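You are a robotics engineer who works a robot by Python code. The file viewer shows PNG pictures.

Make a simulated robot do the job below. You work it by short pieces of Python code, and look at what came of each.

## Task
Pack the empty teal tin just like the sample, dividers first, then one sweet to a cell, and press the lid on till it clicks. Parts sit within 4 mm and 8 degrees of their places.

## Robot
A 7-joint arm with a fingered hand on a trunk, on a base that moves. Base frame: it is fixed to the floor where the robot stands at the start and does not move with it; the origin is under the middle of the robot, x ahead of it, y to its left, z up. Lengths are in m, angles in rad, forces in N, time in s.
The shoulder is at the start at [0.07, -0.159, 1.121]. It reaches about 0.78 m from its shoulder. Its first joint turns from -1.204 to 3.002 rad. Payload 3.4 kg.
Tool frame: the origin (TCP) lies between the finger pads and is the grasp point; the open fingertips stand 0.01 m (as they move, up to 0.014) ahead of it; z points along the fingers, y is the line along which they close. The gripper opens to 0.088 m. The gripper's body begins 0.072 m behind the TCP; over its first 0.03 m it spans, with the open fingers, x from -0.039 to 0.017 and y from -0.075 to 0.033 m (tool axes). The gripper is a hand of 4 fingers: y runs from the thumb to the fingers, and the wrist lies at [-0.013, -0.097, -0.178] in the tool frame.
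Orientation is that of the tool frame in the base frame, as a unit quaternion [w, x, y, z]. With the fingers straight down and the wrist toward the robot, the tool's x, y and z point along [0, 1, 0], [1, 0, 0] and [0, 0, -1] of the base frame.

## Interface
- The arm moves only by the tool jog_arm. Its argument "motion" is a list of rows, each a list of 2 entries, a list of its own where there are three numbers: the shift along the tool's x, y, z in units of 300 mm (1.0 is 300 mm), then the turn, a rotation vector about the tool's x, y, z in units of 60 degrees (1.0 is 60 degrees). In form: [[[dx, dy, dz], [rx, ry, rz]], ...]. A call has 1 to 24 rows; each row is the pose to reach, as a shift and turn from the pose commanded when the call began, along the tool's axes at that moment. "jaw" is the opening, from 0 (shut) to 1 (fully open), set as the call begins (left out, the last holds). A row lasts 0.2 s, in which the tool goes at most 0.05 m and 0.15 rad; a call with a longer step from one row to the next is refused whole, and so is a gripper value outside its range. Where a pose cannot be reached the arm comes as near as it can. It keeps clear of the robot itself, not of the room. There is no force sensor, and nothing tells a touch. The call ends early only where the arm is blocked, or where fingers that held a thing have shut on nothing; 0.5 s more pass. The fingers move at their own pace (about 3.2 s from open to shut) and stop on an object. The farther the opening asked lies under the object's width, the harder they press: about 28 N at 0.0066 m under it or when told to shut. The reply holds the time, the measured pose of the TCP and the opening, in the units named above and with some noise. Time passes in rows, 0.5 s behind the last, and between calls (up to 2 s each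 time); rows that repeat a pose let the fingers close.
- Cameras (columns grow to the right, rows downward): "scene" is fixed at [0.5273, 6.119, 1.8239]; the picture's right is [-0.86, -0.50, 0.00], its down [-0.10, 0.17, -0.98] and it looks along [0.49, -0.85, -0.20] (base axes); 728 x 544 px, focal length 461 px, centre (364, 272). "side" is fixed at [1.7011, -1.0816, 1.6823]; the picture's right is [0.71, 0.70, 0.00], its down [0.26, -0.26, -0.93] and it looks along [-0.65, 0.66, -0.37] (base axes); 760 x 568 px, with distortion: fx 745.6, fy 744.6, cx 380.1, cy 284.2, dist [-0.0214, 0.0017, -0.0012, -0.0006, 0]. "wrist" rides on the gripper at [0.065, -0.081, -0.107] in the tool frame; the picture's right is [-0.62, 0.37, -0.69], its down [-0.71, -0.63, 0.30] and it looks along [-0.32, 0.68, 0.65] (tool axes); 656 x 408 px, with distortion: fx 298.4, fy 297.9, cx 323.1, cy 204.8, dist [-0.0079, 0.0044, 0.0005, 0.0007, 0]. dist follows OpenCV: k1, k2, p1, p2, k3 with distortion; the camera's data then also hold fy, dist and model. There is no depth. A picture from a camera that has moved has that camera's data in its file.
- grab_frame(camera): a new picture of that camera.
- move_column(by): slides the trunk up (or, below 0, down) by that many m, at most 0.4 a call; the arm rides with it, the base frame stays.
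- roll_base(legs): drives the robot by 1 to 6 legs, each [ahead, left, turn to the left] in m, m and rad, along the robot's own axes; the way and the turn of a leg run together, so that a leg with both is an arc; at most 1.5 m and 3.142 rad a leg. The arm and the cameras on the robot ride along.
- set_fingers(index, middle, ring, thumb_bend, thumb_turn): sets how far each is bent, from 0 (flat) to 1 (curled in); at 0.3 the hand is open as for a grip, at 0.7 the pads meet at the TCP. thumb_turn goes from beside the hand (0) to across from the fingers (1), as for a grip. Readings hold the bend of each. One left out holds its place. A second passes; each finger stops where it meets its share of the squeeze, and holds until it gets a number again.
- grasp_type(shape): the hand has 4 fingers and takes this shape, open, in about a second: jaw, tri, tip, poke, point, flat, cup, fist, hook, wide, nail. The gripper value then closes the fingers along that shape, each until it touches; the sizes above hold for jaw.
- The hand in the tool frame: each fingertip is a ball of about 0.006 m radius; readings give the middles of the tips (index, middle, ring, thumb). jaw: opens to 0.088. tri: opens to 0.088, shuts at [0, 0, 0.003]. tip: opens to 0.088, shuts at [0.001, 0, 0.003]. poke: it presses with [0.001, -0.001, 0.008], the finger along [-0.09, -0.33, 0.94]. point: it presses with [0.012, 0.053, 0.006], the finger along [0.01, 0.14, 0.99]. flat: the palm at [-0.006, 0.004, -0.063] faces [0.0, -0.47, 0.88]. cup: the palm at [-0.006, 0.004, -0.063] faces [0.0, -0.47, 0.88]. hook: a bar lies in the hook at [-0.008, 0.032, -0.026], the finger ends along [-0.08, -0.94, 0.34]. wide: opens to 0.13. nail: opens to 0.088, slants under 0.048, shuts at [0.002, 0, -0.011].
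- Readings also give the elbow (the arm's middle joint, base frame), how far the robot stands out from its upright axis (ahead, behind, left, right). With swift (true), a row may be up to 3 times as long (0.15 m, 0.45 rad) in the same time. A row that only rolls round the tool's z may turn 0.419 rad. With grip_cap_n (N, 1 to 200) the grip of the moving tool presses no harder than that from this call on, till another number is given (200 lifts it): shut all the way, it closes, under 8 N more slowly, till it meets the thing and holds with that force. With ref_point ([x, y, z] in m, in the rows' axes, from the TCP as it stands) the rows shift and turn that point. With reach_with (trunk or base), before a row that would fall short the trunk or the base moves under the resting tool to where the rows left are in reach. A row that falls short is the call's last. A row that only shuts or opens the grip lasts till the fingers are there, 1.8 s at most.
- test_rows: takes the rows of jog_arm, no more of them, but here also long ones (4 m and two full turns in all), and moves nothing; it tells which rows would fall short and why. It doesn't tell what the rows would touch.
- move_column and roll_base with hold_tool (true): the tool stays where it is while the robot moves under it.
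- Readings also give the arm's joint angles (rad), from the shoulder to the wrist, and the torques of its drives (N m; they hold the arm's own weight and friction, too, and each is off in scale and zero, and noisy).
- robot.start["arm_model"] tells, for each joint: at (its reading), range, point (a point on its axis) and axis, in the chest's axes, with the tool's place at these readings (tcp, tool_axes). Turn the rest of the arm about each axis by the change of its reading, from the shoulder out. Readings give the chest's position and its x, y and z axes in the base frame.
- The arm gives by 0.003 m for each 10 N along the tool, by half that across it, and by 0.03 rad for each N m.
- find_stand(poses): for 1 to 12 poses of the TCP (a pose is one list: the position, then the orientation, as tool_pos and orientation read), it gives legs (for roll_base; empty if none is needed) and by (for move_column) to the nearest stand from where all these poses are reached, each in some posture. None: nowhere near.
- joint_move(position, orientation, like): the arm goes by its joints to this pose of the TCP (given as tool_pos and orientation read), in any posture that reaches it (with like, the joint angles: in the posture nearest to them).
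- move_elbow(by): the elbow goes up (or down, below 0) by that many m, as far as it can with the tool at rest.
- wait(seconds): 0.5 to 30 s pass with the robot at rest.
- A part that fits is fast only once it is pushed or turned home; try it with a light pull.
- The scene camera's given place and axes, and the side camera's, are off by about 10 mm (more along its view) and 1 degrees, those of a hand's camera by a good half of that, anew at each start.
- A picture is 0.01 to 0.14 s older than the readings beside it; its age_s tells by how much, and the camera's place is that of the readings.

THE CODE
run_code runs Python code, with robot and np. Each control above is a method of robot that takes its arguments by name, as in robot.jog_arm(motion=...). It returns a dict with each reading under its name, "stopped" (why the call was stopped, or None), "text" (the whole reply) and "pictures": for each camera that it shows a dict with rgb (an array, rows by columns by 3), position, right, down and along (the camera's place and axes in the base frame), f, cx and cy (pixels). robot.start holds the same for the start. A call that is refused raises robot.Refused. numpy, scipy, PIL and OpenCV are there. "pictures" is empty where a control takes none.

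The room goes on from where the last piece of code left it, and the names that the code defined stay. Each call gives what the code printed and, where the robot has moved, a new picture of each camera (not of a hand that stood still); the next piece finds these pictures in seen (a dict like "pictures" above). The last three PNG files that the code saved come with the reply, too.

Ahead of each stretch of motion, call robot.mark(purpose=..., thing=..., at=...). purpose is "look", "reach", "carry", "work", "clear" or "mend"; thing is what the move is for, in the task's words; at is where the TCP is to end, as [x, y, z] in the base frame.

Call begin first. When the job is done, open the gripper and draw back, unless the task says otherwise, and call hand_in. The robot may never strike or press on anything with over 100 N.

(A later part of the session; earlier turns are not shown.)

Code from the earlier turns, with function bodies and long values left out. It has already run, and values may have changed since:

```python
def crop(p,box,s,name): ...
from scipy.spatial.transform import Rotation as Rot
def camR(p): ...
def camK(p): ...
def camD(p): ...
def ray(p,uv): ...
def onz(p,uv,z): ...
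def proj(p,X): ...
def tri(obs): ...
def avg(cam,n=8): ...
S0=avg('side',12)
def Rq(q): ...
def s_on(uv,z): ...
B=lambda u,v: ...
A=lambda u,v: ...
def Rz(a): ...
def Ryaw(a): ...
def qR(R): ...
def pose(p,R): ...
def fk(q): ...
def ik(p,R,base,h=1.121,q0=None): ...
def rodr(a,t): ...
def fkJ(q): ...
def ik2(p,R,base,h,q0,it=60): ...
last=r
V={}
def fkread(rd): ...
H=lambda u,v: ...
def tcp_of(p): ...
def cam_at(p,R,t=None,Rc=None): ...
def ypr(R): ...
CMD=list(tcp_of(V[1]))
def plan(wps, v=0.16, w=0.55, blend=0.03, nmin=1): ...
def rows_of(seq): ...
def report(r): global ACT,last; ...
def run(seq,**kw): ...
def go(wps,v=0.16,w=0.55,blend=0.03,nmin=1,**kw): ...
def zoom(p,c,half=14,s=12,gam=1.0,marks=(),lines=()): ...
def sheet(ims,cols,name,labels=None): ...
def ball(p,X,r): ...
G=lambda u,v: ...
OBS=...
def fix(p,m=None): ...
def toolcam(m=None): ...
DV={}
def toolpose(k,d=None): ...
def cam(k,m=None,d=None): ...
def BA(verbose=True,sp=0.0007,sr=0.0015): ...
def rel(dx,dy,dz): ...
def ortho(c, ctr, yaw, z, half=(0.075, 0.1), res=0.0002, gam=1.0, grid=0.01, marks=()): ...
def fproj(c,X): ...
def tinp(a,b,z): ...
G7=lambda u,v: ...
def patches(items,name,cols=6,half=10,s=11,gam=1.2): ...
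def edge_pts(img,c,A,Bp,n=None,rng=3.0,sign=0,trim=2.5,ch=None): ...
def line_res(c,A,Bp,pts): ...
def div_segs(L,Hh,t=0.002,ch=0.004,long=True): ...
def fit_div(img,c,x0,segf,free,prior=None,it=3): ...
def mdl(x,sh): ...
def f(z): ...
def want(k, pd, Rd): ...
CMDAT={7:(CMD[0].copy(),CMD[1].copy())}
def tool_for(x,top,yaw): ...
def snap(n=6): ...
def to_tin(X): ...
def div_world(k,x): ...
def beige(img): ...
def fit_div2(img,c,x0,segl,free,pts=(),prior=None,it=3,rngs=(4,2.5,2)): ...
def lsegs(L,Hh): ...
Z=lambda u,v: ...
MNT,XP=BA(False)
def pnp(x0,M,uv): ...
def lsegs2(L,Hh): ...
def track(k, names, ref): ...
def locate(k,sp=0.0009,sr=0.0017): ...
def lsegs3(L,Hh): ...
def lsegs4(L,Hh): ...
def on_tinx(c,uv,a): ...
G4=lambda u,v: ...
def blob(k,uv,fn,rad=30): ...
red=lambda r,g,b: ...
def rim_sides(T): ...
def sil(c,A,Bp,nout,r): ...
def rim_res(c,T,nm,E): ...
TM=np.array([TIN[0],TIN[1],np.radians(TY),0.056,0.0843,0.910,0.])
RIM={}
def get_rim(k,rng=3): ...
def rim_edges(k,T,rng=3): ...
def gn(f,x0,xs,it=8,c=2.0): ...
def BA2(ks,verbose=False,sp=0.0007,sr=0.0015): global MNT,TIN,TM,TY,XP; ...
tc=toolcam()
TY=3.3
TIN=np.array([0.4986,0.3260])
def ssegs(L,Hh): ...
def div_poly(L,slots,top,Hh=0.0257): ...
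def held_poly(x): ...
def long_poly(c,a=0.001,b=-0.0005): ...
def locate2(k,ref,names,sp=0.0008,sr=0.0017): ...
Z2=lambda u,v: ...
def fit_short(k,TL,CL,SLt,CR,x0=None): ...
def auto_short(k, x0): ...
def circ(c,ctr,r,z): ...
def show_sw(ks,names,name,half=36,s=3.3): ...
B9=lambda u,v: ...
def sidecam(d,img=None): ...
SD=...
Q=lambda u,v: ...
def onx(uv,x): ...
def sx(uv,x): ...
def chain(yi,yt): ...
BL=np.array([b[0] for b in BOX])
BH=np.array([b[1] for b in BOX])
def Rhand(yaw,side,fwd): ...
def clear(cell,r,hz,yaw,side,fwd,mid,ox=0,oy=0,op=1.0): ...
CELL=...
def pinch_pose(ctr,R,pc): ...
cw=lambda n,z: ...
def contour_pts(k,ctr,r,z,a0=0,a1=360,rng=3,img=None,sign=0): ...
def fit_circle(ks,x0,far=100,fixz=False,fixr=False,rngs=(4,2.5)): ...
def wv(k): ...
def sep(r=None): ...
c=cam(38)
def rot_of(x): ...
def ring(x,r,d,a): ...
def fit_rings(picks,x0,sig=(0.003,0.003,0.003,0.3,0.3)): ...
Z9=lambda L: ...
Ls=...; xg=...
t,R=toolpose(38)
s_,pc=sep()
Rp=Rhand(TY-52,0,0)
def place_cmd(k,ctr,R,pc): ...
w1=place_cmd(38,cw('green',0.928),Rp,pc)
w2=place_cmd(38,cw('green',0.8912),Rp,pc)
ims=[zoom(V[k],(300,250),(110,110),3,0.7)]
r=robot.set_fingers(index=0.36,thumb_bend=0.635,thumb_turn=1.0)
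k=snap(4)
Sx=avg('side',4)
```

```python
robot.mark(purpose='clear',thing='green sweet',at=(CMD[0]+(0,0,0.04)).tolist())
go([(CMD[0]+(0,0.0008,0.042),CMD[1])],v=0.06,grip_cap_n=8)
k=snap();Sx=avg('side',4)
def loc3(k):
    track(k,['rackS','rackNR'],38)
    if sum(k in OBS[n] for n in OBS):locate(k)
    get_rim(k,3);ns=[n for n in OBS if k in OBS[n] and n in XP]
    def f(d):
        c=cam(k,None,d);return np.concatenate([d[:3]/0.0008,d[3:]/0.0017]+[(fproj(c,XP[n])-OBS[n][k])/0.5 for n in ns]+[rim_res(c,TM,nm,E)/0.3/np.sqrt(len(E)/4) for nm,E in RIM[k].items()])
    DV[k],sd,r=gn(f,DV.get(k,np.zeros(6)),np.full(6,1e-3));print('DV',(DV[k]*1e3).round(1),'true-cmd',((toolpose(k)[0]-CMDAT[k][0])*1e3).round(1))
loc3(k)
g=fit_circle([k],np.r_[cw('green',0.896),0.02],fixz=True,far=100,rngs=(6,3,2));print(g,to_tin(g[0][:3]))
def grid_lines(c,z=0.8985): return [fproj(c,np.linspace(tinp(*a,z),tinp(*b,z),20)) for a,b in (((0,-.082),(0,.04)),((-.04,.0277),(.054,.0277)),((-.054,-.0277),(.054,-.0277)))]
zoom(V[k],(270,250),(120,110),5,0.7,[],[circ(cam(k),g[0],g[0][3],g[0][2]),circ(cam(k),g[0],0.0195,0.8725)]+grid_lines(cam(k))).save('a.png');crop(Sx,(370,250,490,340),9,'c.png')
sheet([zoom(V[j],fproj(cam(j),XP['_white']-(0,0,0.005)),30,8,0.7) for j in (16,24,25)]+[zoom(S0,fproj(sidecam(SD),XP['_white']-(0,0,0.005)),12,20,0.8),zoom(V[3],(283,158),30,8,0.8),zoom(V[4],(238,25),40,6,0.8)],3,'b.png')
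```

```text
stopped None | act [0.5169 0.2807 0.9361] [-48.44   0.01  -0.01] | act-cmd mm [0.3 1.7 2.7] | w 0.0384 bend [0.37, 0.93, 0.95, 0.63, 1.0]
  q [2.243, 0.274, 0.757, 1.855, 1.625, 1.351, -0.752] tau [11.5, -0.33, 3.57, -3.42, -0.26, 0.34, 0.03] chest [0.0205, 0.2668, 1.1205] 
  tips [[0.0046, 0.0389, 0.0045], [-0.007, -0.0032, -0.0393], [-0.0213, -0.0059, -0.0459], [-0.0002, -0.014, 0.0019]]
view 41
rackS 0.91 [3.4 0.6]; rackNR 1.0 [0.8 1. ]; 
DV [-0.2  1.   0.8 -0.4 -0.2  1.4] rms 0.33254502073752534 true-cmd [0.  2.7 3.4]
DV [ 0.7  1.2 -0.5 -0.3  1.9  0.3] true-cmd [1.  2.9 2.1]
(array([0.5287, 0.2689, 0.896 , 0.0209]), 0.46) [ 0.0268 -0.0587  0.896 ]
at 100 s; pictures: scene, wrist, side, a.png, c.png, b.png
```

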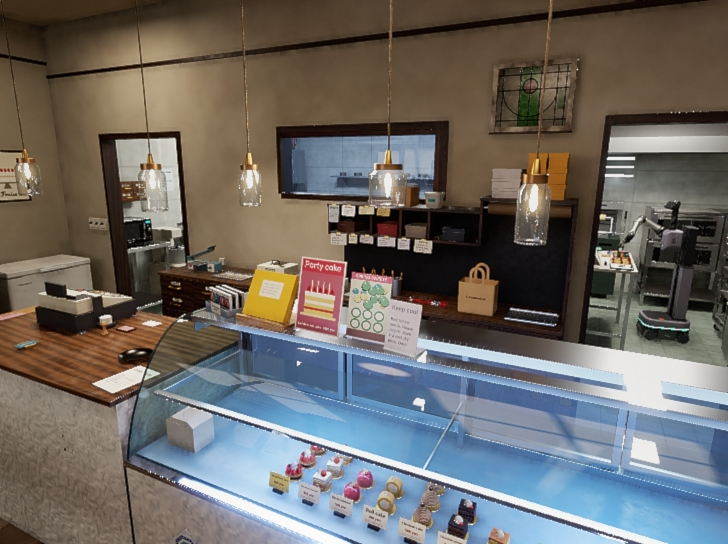

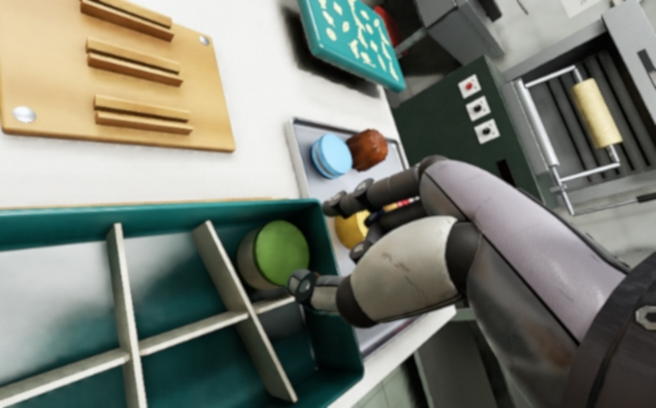

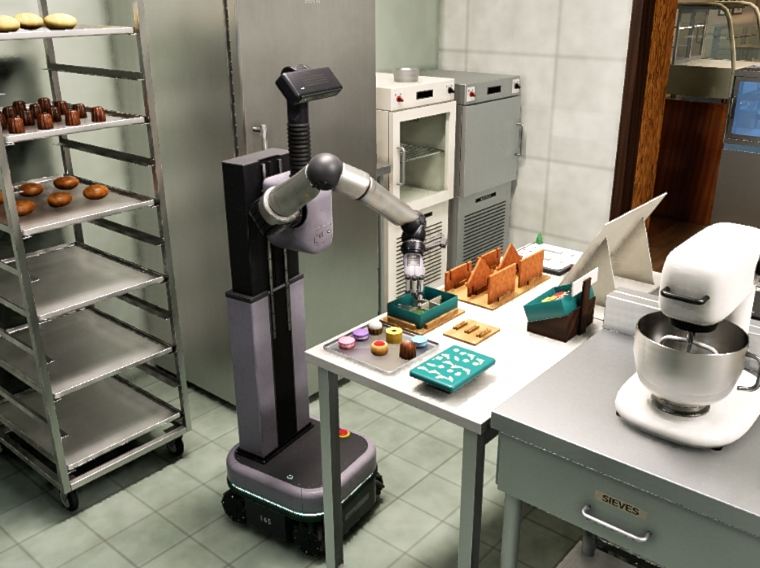

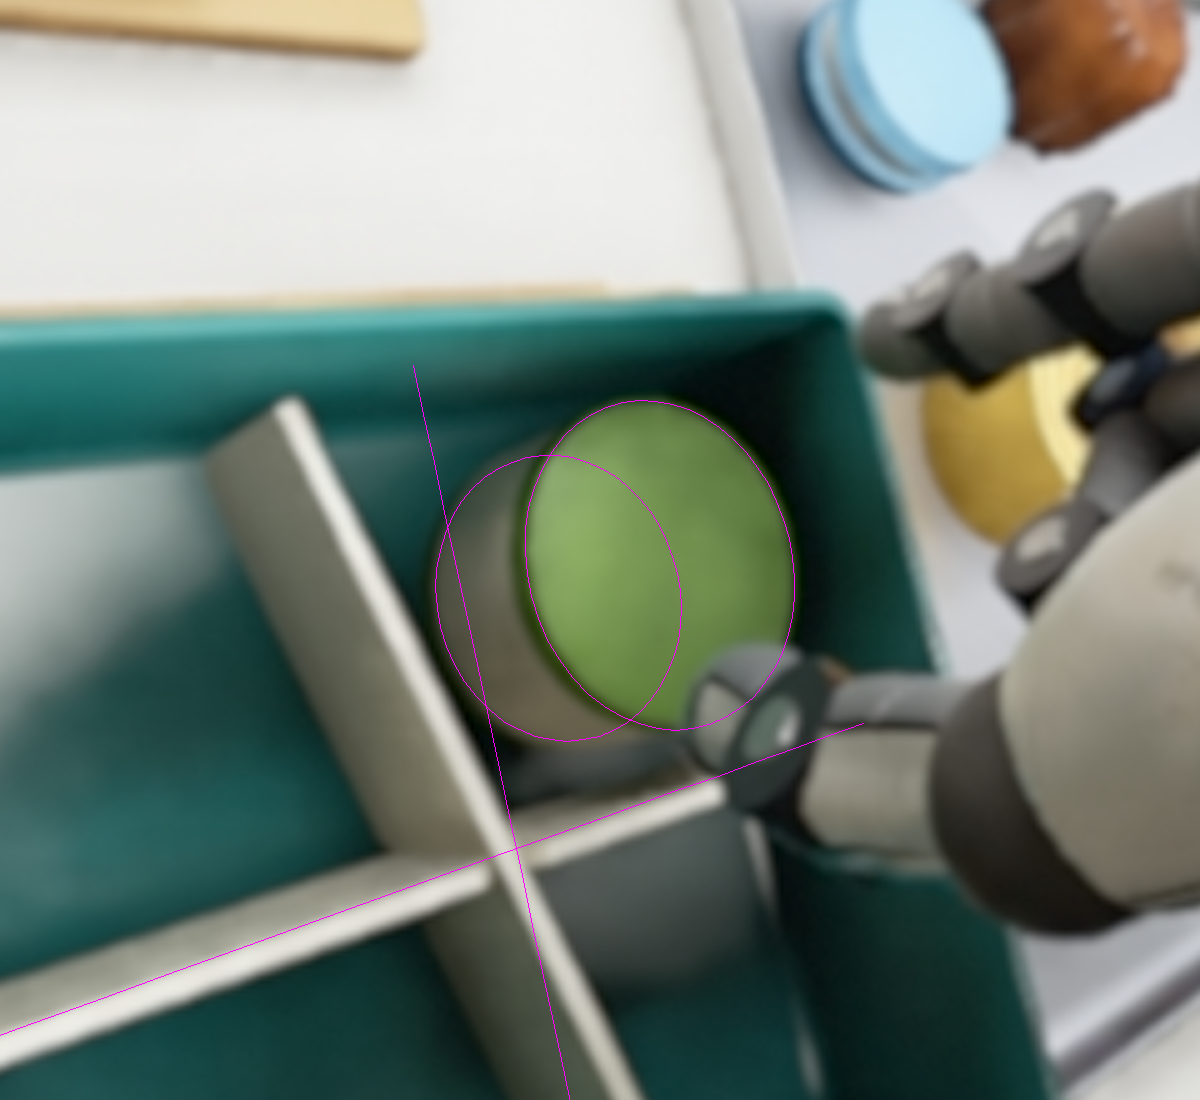

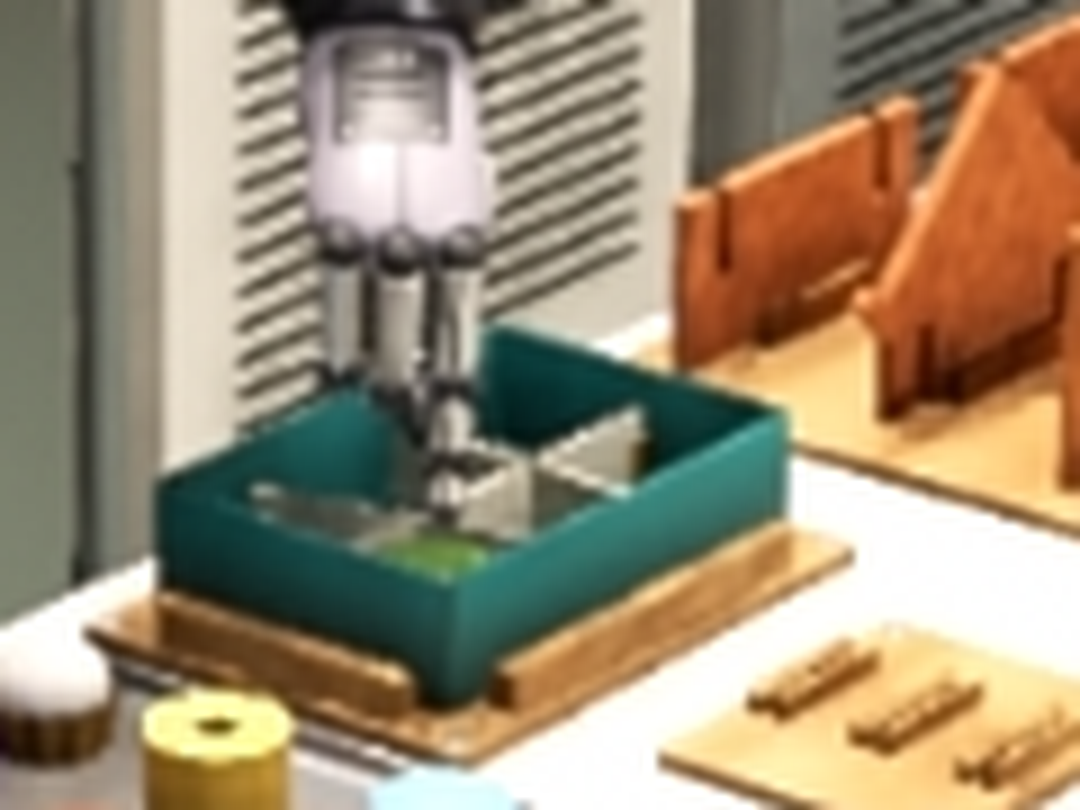

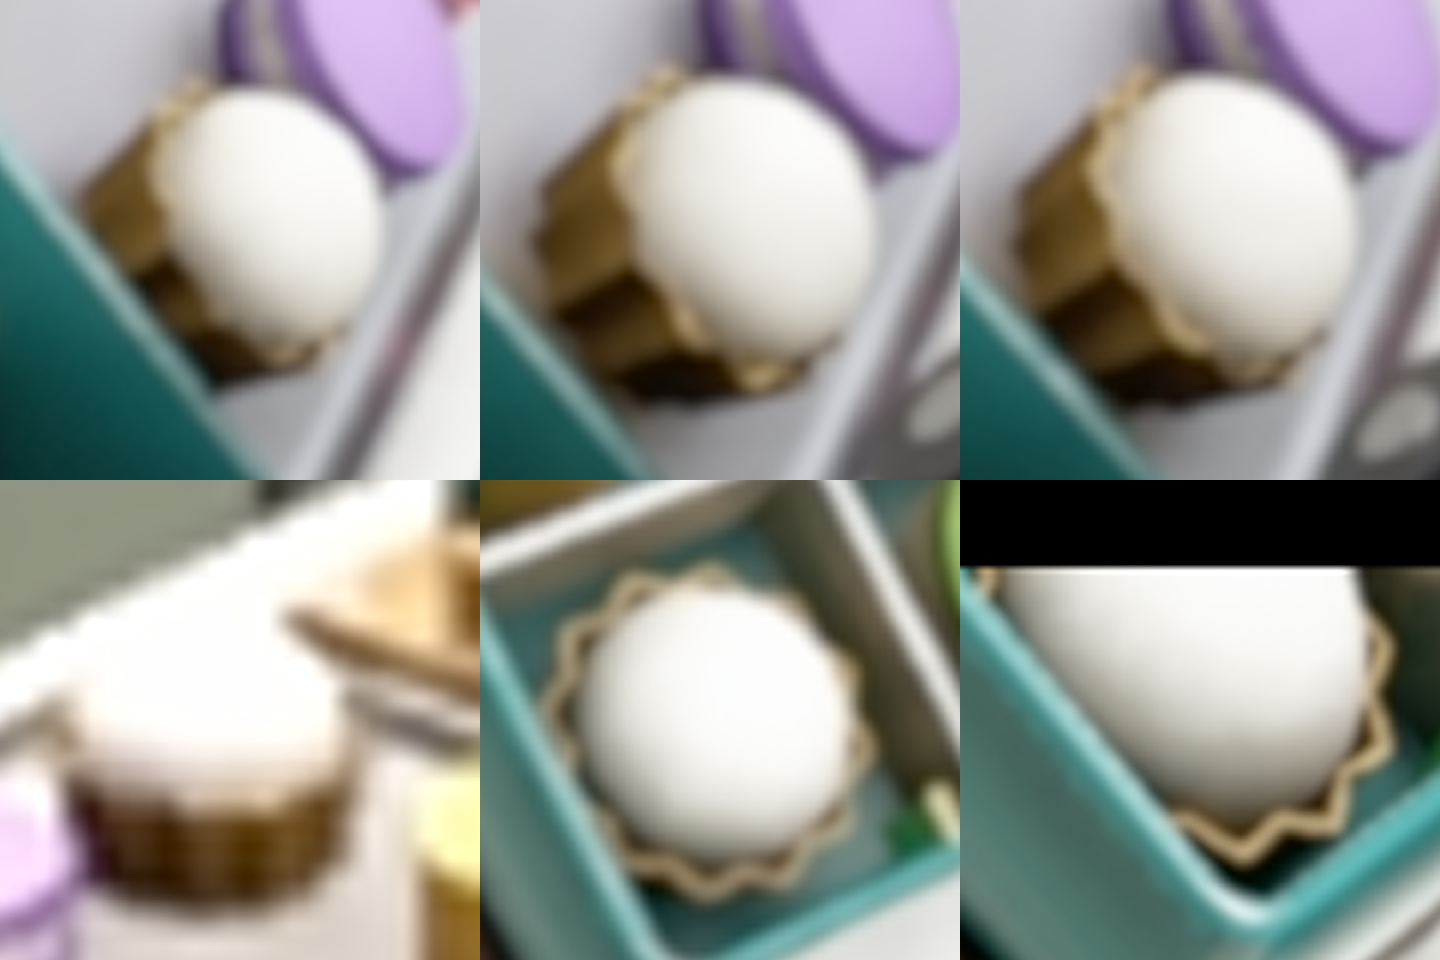

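```python
Z5=lambda u,v:np.array((150+u/5,140+v/5))
for k in(39,40): loc3(k)
c=cam(41);print(to_tin(onz(c,[Z5(287,399),Z5(510,868),Z5(620,1085),np.array((294.5,401)),Z5(720,793),Z5(5,1052),np.array((118,223.5)),np.array((133.5,352))],0.8985)))
print(fit_circle([40,41],np.r_[g[0][:3],0.02],far=90,rngs=(4,2)))
sc=sidecam(SD,Sx)
for z in(0.896,0.898,0.900):
    for k in(40,41):
        gg=fit_circle([k],np.r_[g[0][:2]+(0,(z-0.896)*0.7),z,0.02],fixz=True,far=110,rngs=(4,2));print(z,k,to_tin(gg[0][:3]),gg[0][3],gg[1])
zoom(Sx,(418,310),(16,10),30,0.8,[],[circ(sc,cw('green',0),0.02,0.8965)]).save('a.png')
sheet([ortho(cam(k),TIN,TY,0.8975,gam=0.7,res=0.0003) for k in(38,39,40,41)],2,'b.png')
```

```text
rackS 0.62 [4. 4.]; rackNR 0.99 [0.2 2.8]; 
DV [ 1.4  0.1  0.8 -0.  -0.3  0.1] rms 0.11810417779053868 true-cmd [-0.3  2.2  3.9]
DV [ 1.8 -0.1 -0.  -0.5 -0.4  0.7] true-cmd [0.1 2.  3.1]
rackS 0.81 [4.  3.4]; rackNR 0.99 [1.2 1.2]; 
DV [ 0.6  0.5  0.   0.  -0.1  0.2] rms 0.06508413522994147 true-cmd [0.5 2.4 2.4]
DV [ 0.8  0.4 -0.6  0.1 -0.9 -0.5] true-cmd [0.7 2.4 1.8]
[[ 0.0515 -0.0123  0.8985]
 [-0.0016 -0.0265  0.8985]
 [-0.0268 -0.0339  0.8985]
 [-0.0522 -0.0403  0.8985]
 [-0.002  -0.056   0.8985]
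 [-0.0014  0.0222  0.8985]
 [ 0.0535  0.0273  0.8985]
 [ 0.0004  0.0283  0.8985]]
(array([0.5285, 0.2694, 0.8967, 0.0208]), 0.48)
0.896 40 [ 0.0268 -0.06    0.896 ] 0.0203543956336074 0.58
0.896 41 [ 0.0268 -0.0588  0.896 ] 0.020799359538130224 0.43
0.898 40 [ 0.0266 -0.0578  0.898 ] 0.01994774457984702 0.58
0.898 41 [ 0.0267 -0.0572  0.898 ] 0.020516866080500597 0.43
0.9 40 [ 0.0262 -0.0555  0.9   ] 0.019804930199859235 0.57
0.9 41 [ 0.0265 -0.0556  0.9   ] 0.020241332394607122 0.43
at 100 s; pictures: a.png, b.png
```

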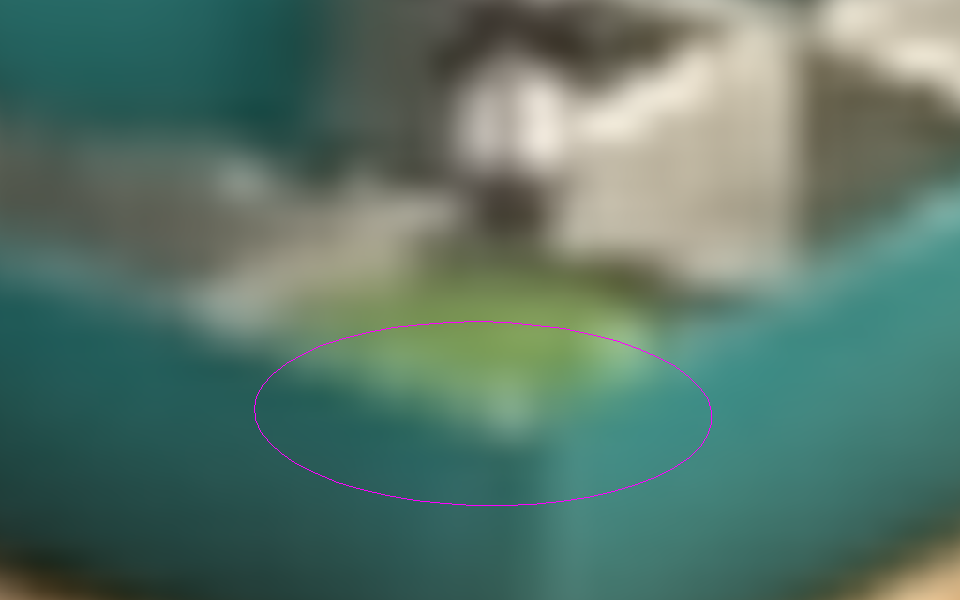

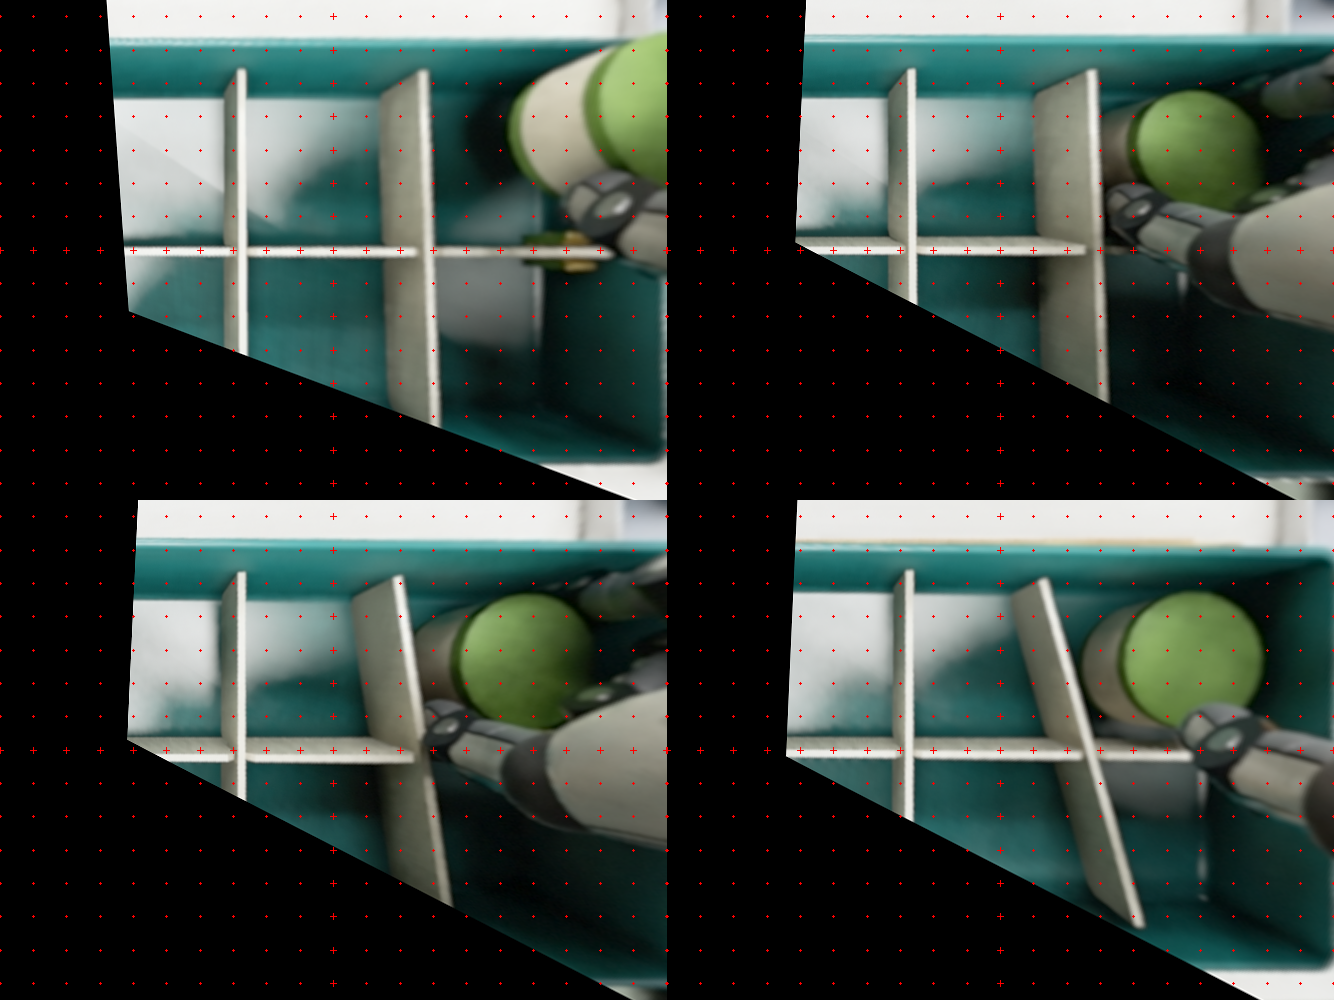

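```python
import inspect
k=41
c=cam(k)
crop(V[k],(0,0,656,408),2,'a.png')
ortho(c,TIN,TY,0.8985,half=(0.07,0.095),res=0.0002).save('b.png')
S=avg('side',6)
crop(S,(230,180,530,400),4,'c.png')
print(last['text'])
print(to_tin(wv(k))*1e3)
```

```text
t: 99.6
tool_pos: [0.5167, 0.2797, 0.9352]
orientation: [0.0, 0.935, 0.354, 0.0]
gripper_width: 0.0384
shape: fingers
bend: [0.37, 0.93, 0.95, 0.63, 1.0]
fingertips: [[0.0046, 0.0389, 0.0045], [-0.007, -0.0032, -0.0393], [-0.0213, -0.0059, -0.0459], [-0.0002, -0.014, 0.0019]]
joint angles: [2.243, 0.274, 0.757, 1.855, 1.625, 1.351, -0.752]
joint torques: [11.5, -0.33, 3.57, -3.42, -0.26, 0.34, 0.03]
elbow: [0.3566, 0.1194, 1.2751]
joints allow a turn about the tool's z of: [4.712, -1.571]
trunk travel left (down, up): [-0.743, 0.097]
robot x, y, heading: [0.0243, 0.2709, 0.205]
stands out: [0.522, 0.247, 0.252, 0.284]
chest position: [0.0205, 0.2668, 1.1205]
chest axes: [[0.9789, 0.2045, -0.0007], [-0.2045, 0.9789, 0.0008], [0.0009, -0.0006, 1.0]]
[[ 44.1303 -72.8972 931.0304]
 [  9.0368 -47.0225 974.898 ]
 [ -3.847  -53.7601 981.5277]
 [  7.5956 -34.3443 933.6972]]
at 100 s; pictures: a.png, b.png, c.png
```

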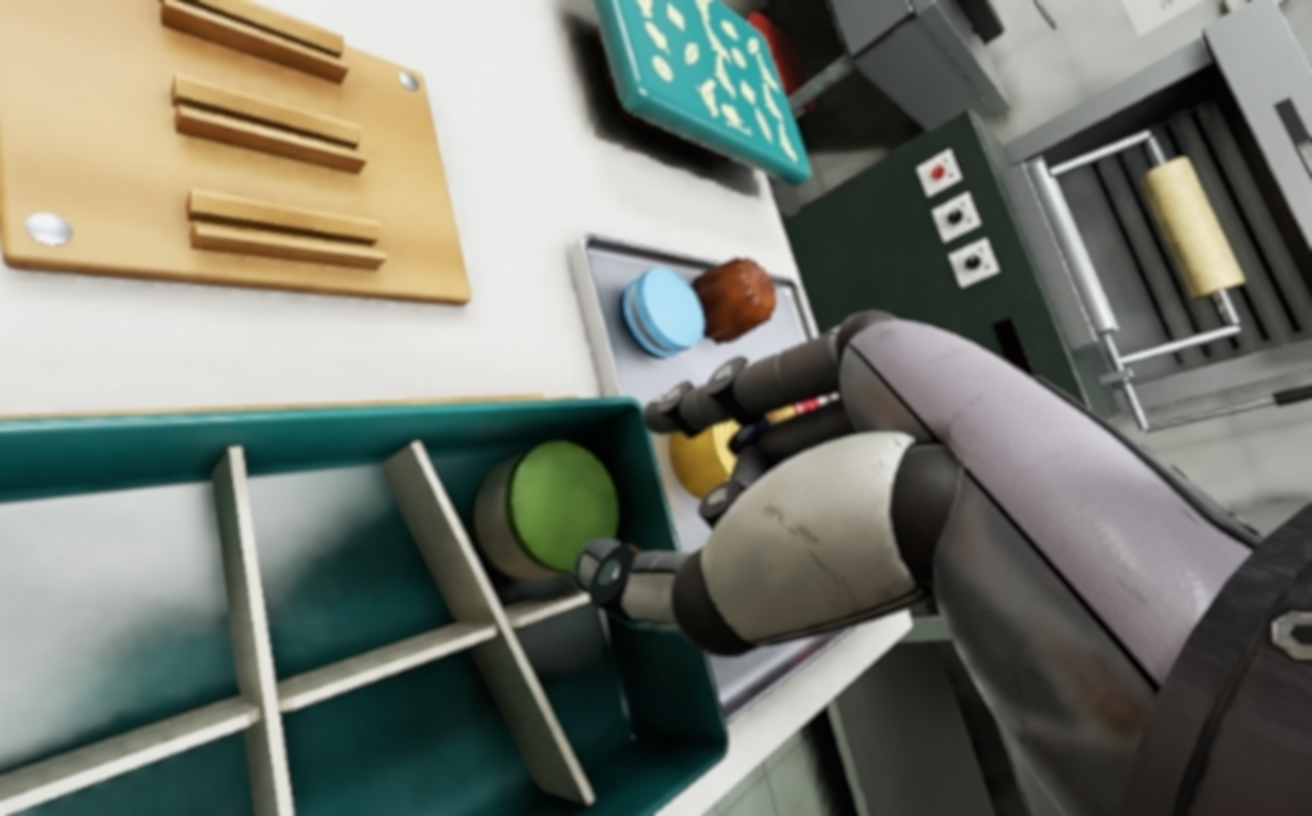

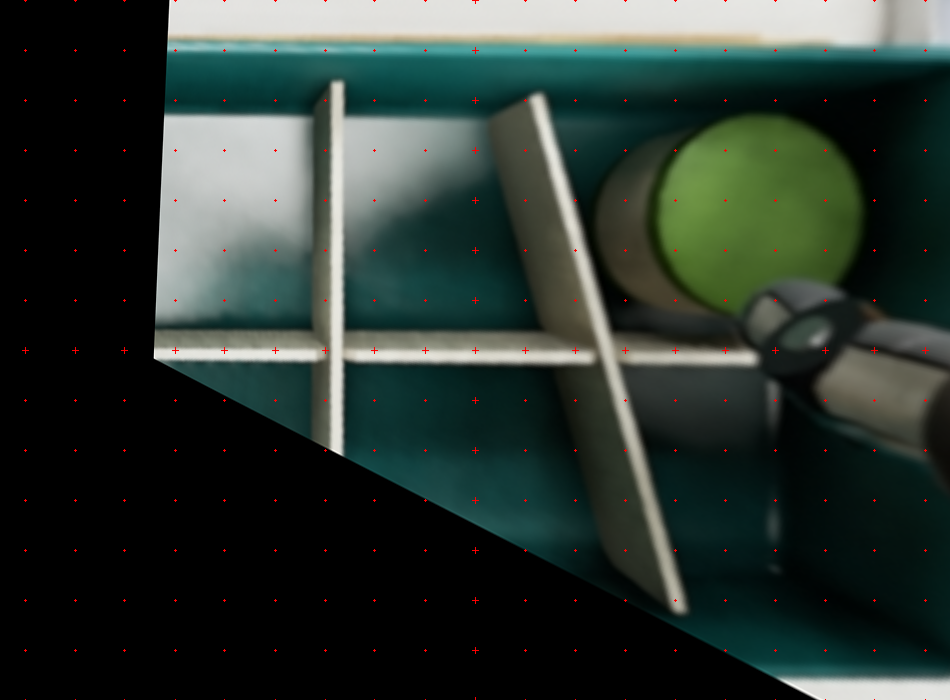

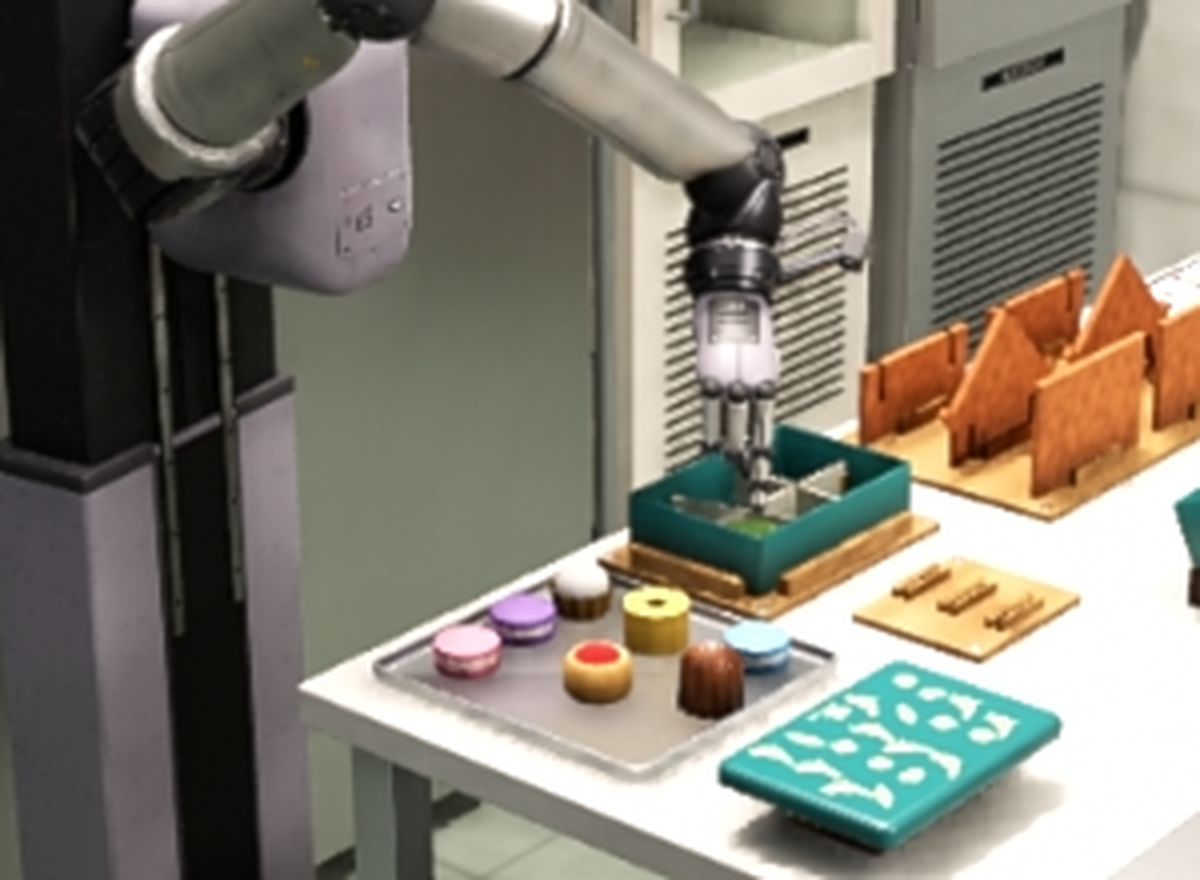

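```python
th=np.array(last['fingertips'][3]);R=toolpose(41)[1]
def thumb_at(a,b,z,k=41): return place_cmd(k,tinp(a,b,z),R,th)
w1=thumb_at(0.040,-0.002,0.930);w2=thumb_at(0.040,-0.002,0.8965);w3=thumb_at(0.040,-0.0185,0.8965)
robot.mark(purpose='mend',thing='short divider',at=list(map(float,w3[0])))
seq=plan([w1,w2],v=0.09,blend=0.008)
sv=[CMD[0].copy(),CMD[1].copy()]
CMD[0],CMD[1]=w2
seq+=plan([w3],v=0.02,blend=0.002)
CMD[0],CMD[1]=sv
print(len(seq));print(robot.test_rows(motion=rows_of(seq))['text'])
r=run(seq)
k=snap();loc3(k)
print(to_tin(wv(k))*1e3)
crop(V[k],(0,0,656,408),2,'a.png')
ortho(cam(k),TIN,TY,0.8985,half=(0.07,0.095),res=0.0002).save('b.png')
```

```text
14
every row is in reach
fingertips at the last pose, as now bent (base frame): [[0.578, 0.272, 0.892], [0.541, 0.296, 0.936], [0.529, 0.289, 0.943], [0.539, 0.309, 0.895]]
stopped None | act [0.5476 0.2998 0.9005] [-48.37   0.    -0.05] | act-cmd mm [-0.4  3.1  4.2] | w 0.0424 bend [0.36, 0.93, 0.95, 0.63, 1.0]
  q [2.105, 0.188, 0.737, 1.667, 1.593, 1.306, -0.785] tau [12.87, 0.67, 3.63, -3.03, -0.23, 0.42, 0.06] chest [0.0206, 0.2669, 1.1205] 
  tips [[0.0046, 0.043, 0.0039], [-0.007, -0.0032, -0.0393], [-0.0213, -0.0059, -0.0459], [-0.0002, -0.014, 0.0019]]
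view 42
rackS 0.88 [-2.  -0.6]; rackNR 0.99 [0.4 0.8]; 
DV [ 0.3 -0.7 -0.7 -0.6  0.1  1.2] rms 0.35817221358149814 true-cmd [-0.1  2.4  3.6]
DV [ 1.1 -0.9 -2.2 -0.6 -0.7  0. ] true-cmd [0.6 2.2 2.1]
[[ 78.7255 -60.8557 894.4985]
 [ 40.9503 -31.7412 937.6334]
 [ 28.0545 -38.4815 944.2368]
 [ 39.6089 -19.1152 896.4132]]
at 103 s; pictures: scene, wrist, side, a.png, b.png
```

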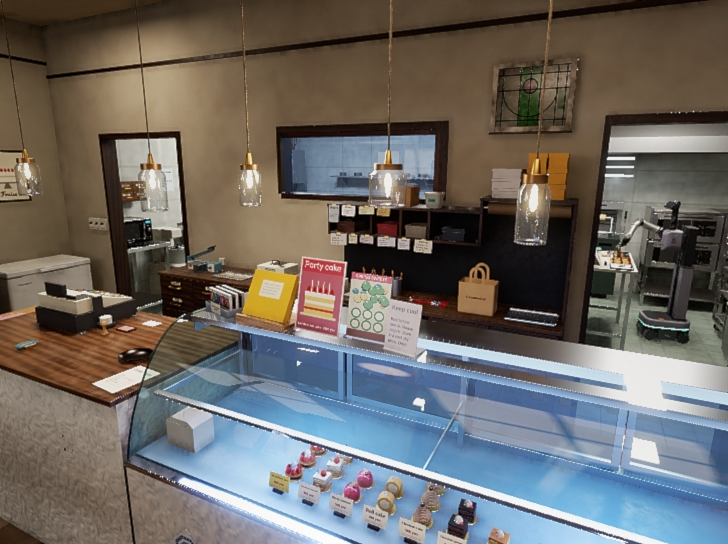

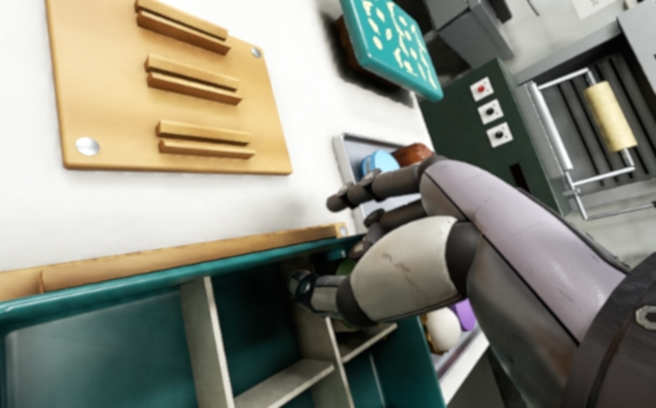

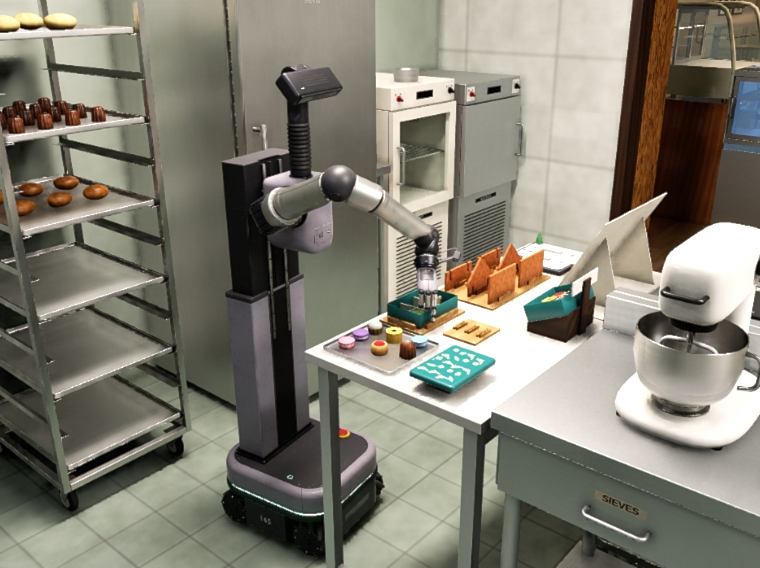

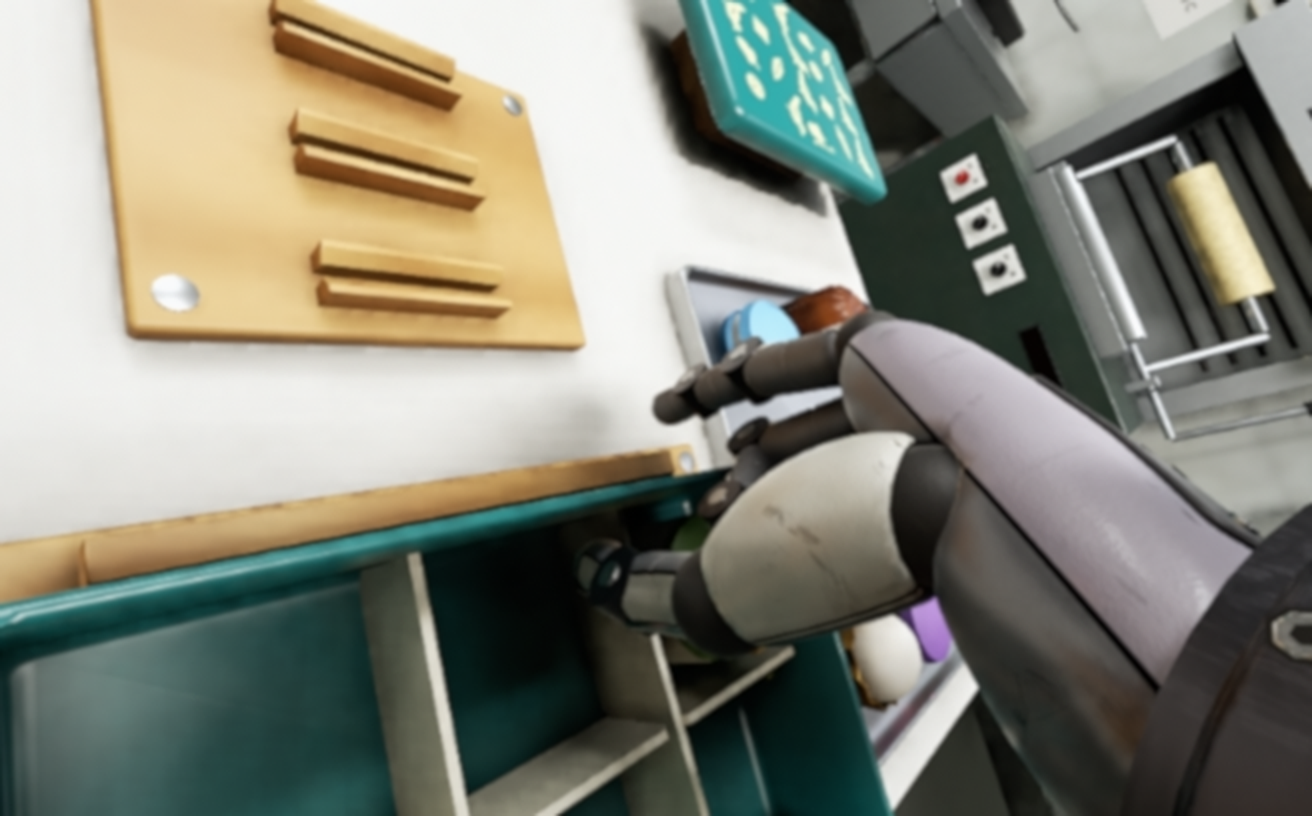

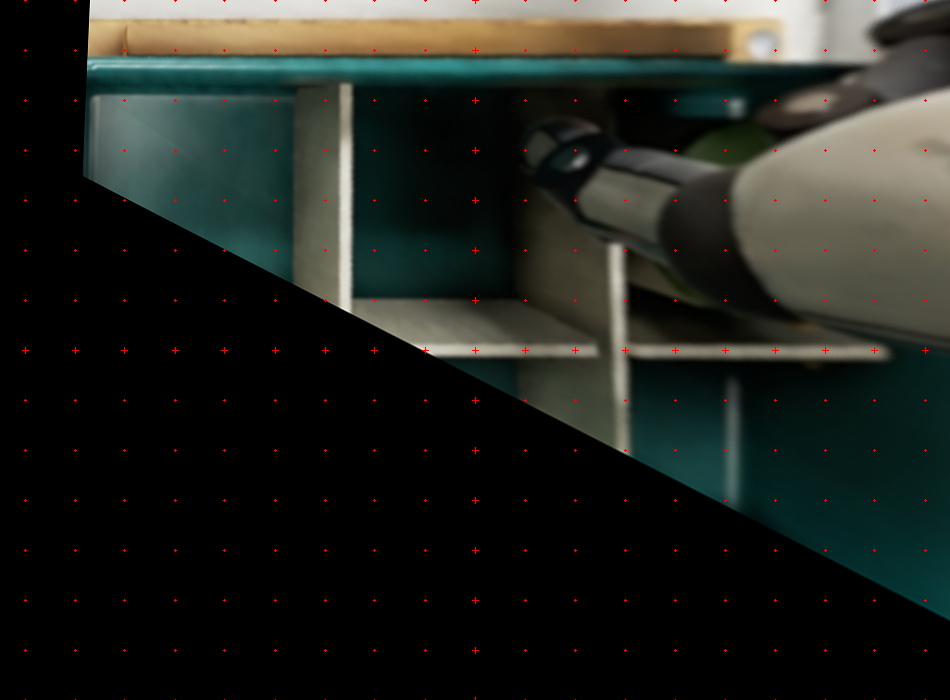

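```python
print(BL,BH)
for nm,r_,hz in (('white',16.5,23),('white',20,27),('canele',17.5,27),('canele',19.5,27),('baum',20,21),('jam',20,17),('pink',20,13)):
    for mid in (0,6,12,18):
        best=max(((min(clear(CELL[nm],r_,hz,yaw,side,fwd,mid)),yaw,side,fwd) for yaw in (-50,-45,-40) for side in range(-20,21,5) for fwd in (0,)))
        best2=max(((min(clear(CELL[nm],r_,hz,yaw,side,fwd,mid)),yaw,side,fwd) for yaw in (-50,-45,-40) for side in range(-20,21,5) for fwd in (-10,-5,0,5,10)))
        print(nm,r_,hz,mid,np.round(best,1),np.round(best2,1),'upright',np.round(clear(CELL[nm],r_,hz,-45,0,0,mid),1))
print(np.round(chain(26,-26)[0][::4],1),np.round(chain(26,-26)[1][::4],1))
```

```text
[[ 54.4 -90.    0. ]
 [-58.  -90.    0. ]
 [-58.   82.2   0. ]
 [-58.  -86.    0. ]
 [ -1.1 -82.    0. ]
 [-54.   26.6   0. ]
 [-54.  -28.8   0. ]
 [ -5.6  74.6   0. ]
 [ -5.6 -83.    0. ]] [[ 58.   90.   40. ]
 [-54.4  90.   40. ]
 [ 58.   86.   40. ]
 [ 58.  -82.2  40. ]
 [  1.1  82.   26. ]
 [ 54.   28.8  26. ]
 [ 54.  -26.6  26. ]
 [  5.6  83.   20. ]
 [  5.6 -74.6  20. ]]
white 16.5 23 0 [ -1.5 -45.   10.    0. ] [ -0.5 -45.   10.   -5. ] upright [-3.6 -1.2]
white 16.5 23 6 [ -0.1 -45.   15.    0. ] [ -0.1 -45.   15.    0. ] upright [-1.  -2.3]
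white 16.5 23 12 [  0.7 -45.   15.    0. ] [  0.7 -45.   15.    0. ] upright [ 1.1 -2.5]
white 16.5 23 18 [  0.6 -45.   15.    0. ] [  0.9 -50.    5.    5. ] upright [ 1.1 -2.6]
white 20 27 0 [ -1. -40.  20.   0.] [ -1. -40.  20.   0.] upright [-3.9 -2. ]
white 20 27 6 [  0.3 -45.   20.    0. ] [  0.3 -45.   20.    0. ] upright [-1.9 -2.9]
white 20 27 12 [ -0.4 -45.   20.    0. ] [ -0.4 -50.   10.    5. ] upright [ 0.8 -3.6]
white 20 27 18 [ -0.4 -45.   20.    0. ] [ -0.4 -50.   10.    5. ] upright [ 1.9 -3.5]
canele 17.5 27 0 [  0.4 -50.  -20.    0. ] [  0.4 -50.  -20.    0. ] upright [-5.3 -0.6]
canele 17.5 27 6 [  0.1 -45.  -20.    0. ] [  0.1 -45.  -20.    0. ] upright [-2.9 -1.6]
canele 17.5 27 12 [  1.5 -45.  -20.    0. ] [  1.5 -45.  -20.    0. ] upright [-0.3 -1.8]
canele 17.5 27 18 [  1.4 -45.  -20.    0. ] [  2.4 -45.  -20.    5. ] upright [ 2.6 -1.8]
canele 19.5 27 0 [ -0.5 -50.  -20.    0. ] [ -0.5 -50.  -20.    0. ] upright [-5.5 -1.6]
canele 19.5 27 6 [ -0.6 -45.  -20.    0. ] [ -0.6 -45.  -20.    0. ] upright [-3.6 -2.6]
canele 19.5 27 12 [  0.1 -45.  -20.    0. ] [  0.3 -45.  -15.    5. ] upright [-0.7 -3.2]
canele 19.5 27 18 [  0.1 -45.  -20.    0. ] [  1. -45. -20.   5.] upright [ 2.1 -3. ]
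baum 20 21 0 [ -2.9 -50.   15.    0. ] [ -2.9 -50.   15.    0. ] upright [-2.7 -3.1]
baum 20 21 6 [ -2.1 -45.   10.    0. ] [ -2.1 -45.   10.    0. ] upright [-1.  -4.4]
baum 20 21 12 [ -2.2 -45.   15.    0. ] [ -1.9 -50.    5.   10. ] upright [ 0.5 -5.4]
baum 20 21 18 [ -2.2 -45.   15.    0. ] [ -1.3 -50.    0.   10. ] upright [ 1.8 -5.2]
jam 20 17 0 [ -5.1 -45.    0.    0. ] [ -5.1 -45.    0.    0. ] upright [-5.1 -3.7]
jam 20 17 6 [ -5.2 -45.    0.    0. ] [ -4.6 -45.    0.    5. ] upright [-2.7 -5.2]
jam 20 17 12 [ -6.2 -45.    0.    0. ] [ -3.4 -45.    0.   10. ] upright [-0.3 -6.2]
jam 20 17 18 [ -6.6 -45.    0.    0. ] [ -3.1 -45.    0.   10. ] upright [ 1.8 -6.6]
pink 20 13 0 [ -6. -45. -10.   0.] [ -5.9 -45.   -5.   -5. ] upright [-8.  -2.1]
pink 20 13 6 [ -4.2 -45.   -5.    0. ] [ -4.2 -45.   -5.    0. ] upright [-5.8 -3. ]
pink 20 13 12 [ -3.7 -45.    0.    0. ] [ -3.4 -45.   -5.    5. ] upright [-2.1 -3.7]
pink 20 13 18 [ -3.6 -45.    0.    0. ] [ -1.9 -45.    0.   10. ] upright [ 1.7 -3.6]
[[  0.   26.    0.    5.7]
 [  0.6  31.3  -5.2   5.8]
 [  1.   35.2  -9.1   5.8]
 [  1.9  37.3 -18.3   6.1]
 [  2.8  39.4 -27.5   6.4]] [[  0.  -26.    0.    6.3]
 [  0.  -29.3 -10.    6.6]
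 [  0.  -31.8 -17.6   6.8]
 [  0.  -32.8 -29.6   7.6]
 [  0.  -33.8 -41.7   8.3]]
at 103 s; pictures: none, as the robot has not moved
```

```python
p0,Rc=CMD[0].copy(),CMD[1].copy()
ey=Rz(TY)@np.array([0,1.,0]);ex=Rz(TY)@np.array([1.,0,0]);ez=np.array([0,0,1.])
robot.mark(purpose='mend',thing='short divider',at=list(map(float,p0-0.0015*ey)))
run([(p0-0.0008*ey,Rc),(p0-0.0015*ey,Rc)])
Rw=Rhand(TY-50,14,0)
pc=sep()[1]
WH=np.array([0.4793,0.1673,0.8883])
pre=pinch_pose(WH+(0,0,0.040),Rw,pc)
robot.mark(purpose='reach',thing='white truffle',at=list(map(float,pinch_pose(WH,Rw,pc)[0])))
go([(p0+0.005*ey+0.004*ez,Rc),(p0+0.005*ey+0.042*ez,Rc),(0.5*(p0+pre[0])+(0,0,0.028),Rw),pre],v=0.12,blend=0.008)
k=snap()
print(wv(k))
crop(V[k],(0,0,656,408),2,'a.png')
S=avg('side',6)
crop(S,(320,260,480,380),7,'c.png')
```

```text
stopped None | act [0.5476 0.2971 0.899 ] [-48.39   0.03   0.03] | act-cmd mm [-0.5  2.   2.8] | w 0.0424 bend [0.36, 0.93, 0.95, 0.63, 1.0]
  q [2.107, 0.19, 0.735, 1.67, 1.593, 1.306, -0.785] tau [12.93, 0.66, 3.31, -3.08, -0.3, 0.29, 0.01] chest [0.0206, 0.2669, 1.1205] 
  tips [[0.0046, 0.043, 0.0039], [-0.007, -0.0032, -0.0393], [-0.0213, -0.0059, -0.0459], [-0.0002, -0.014, 0.0019]]
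stopped None | act [0.4709 0.179  0.9331] [-45.78   9.95  -9.41] | act-cmd mm [2.5 3.9 3.6] | w 0.0424 bend [0.36, 0.93, 0.95, 0.63, 1.0]
  q [2.363, 0.483, 0.616, 2.096, 1.614, 1.428, -0.922] tau [10.44, -1.21, 3.28, -2.71, -0.22, 0.44, 0.06] chest [0.0215, 0.2668, 1.121] 
  tips [[0.0046, 0.043, 0.0039], [-0.007, -0.0032, -0.0393], [-0.0213, -0.0059, -0.0459], [-0.0002, -0.014, 0.0019]]
view 43
[[0.503  0.1502 0.9282]
 [0.4705 0.183  0.973 ]
 [0.4597 0.1765 0.9828]
 [0.4608 0.1887 0.9314]]
at 106 s; pictures: scene, wrist, side, a.png, c.png
```

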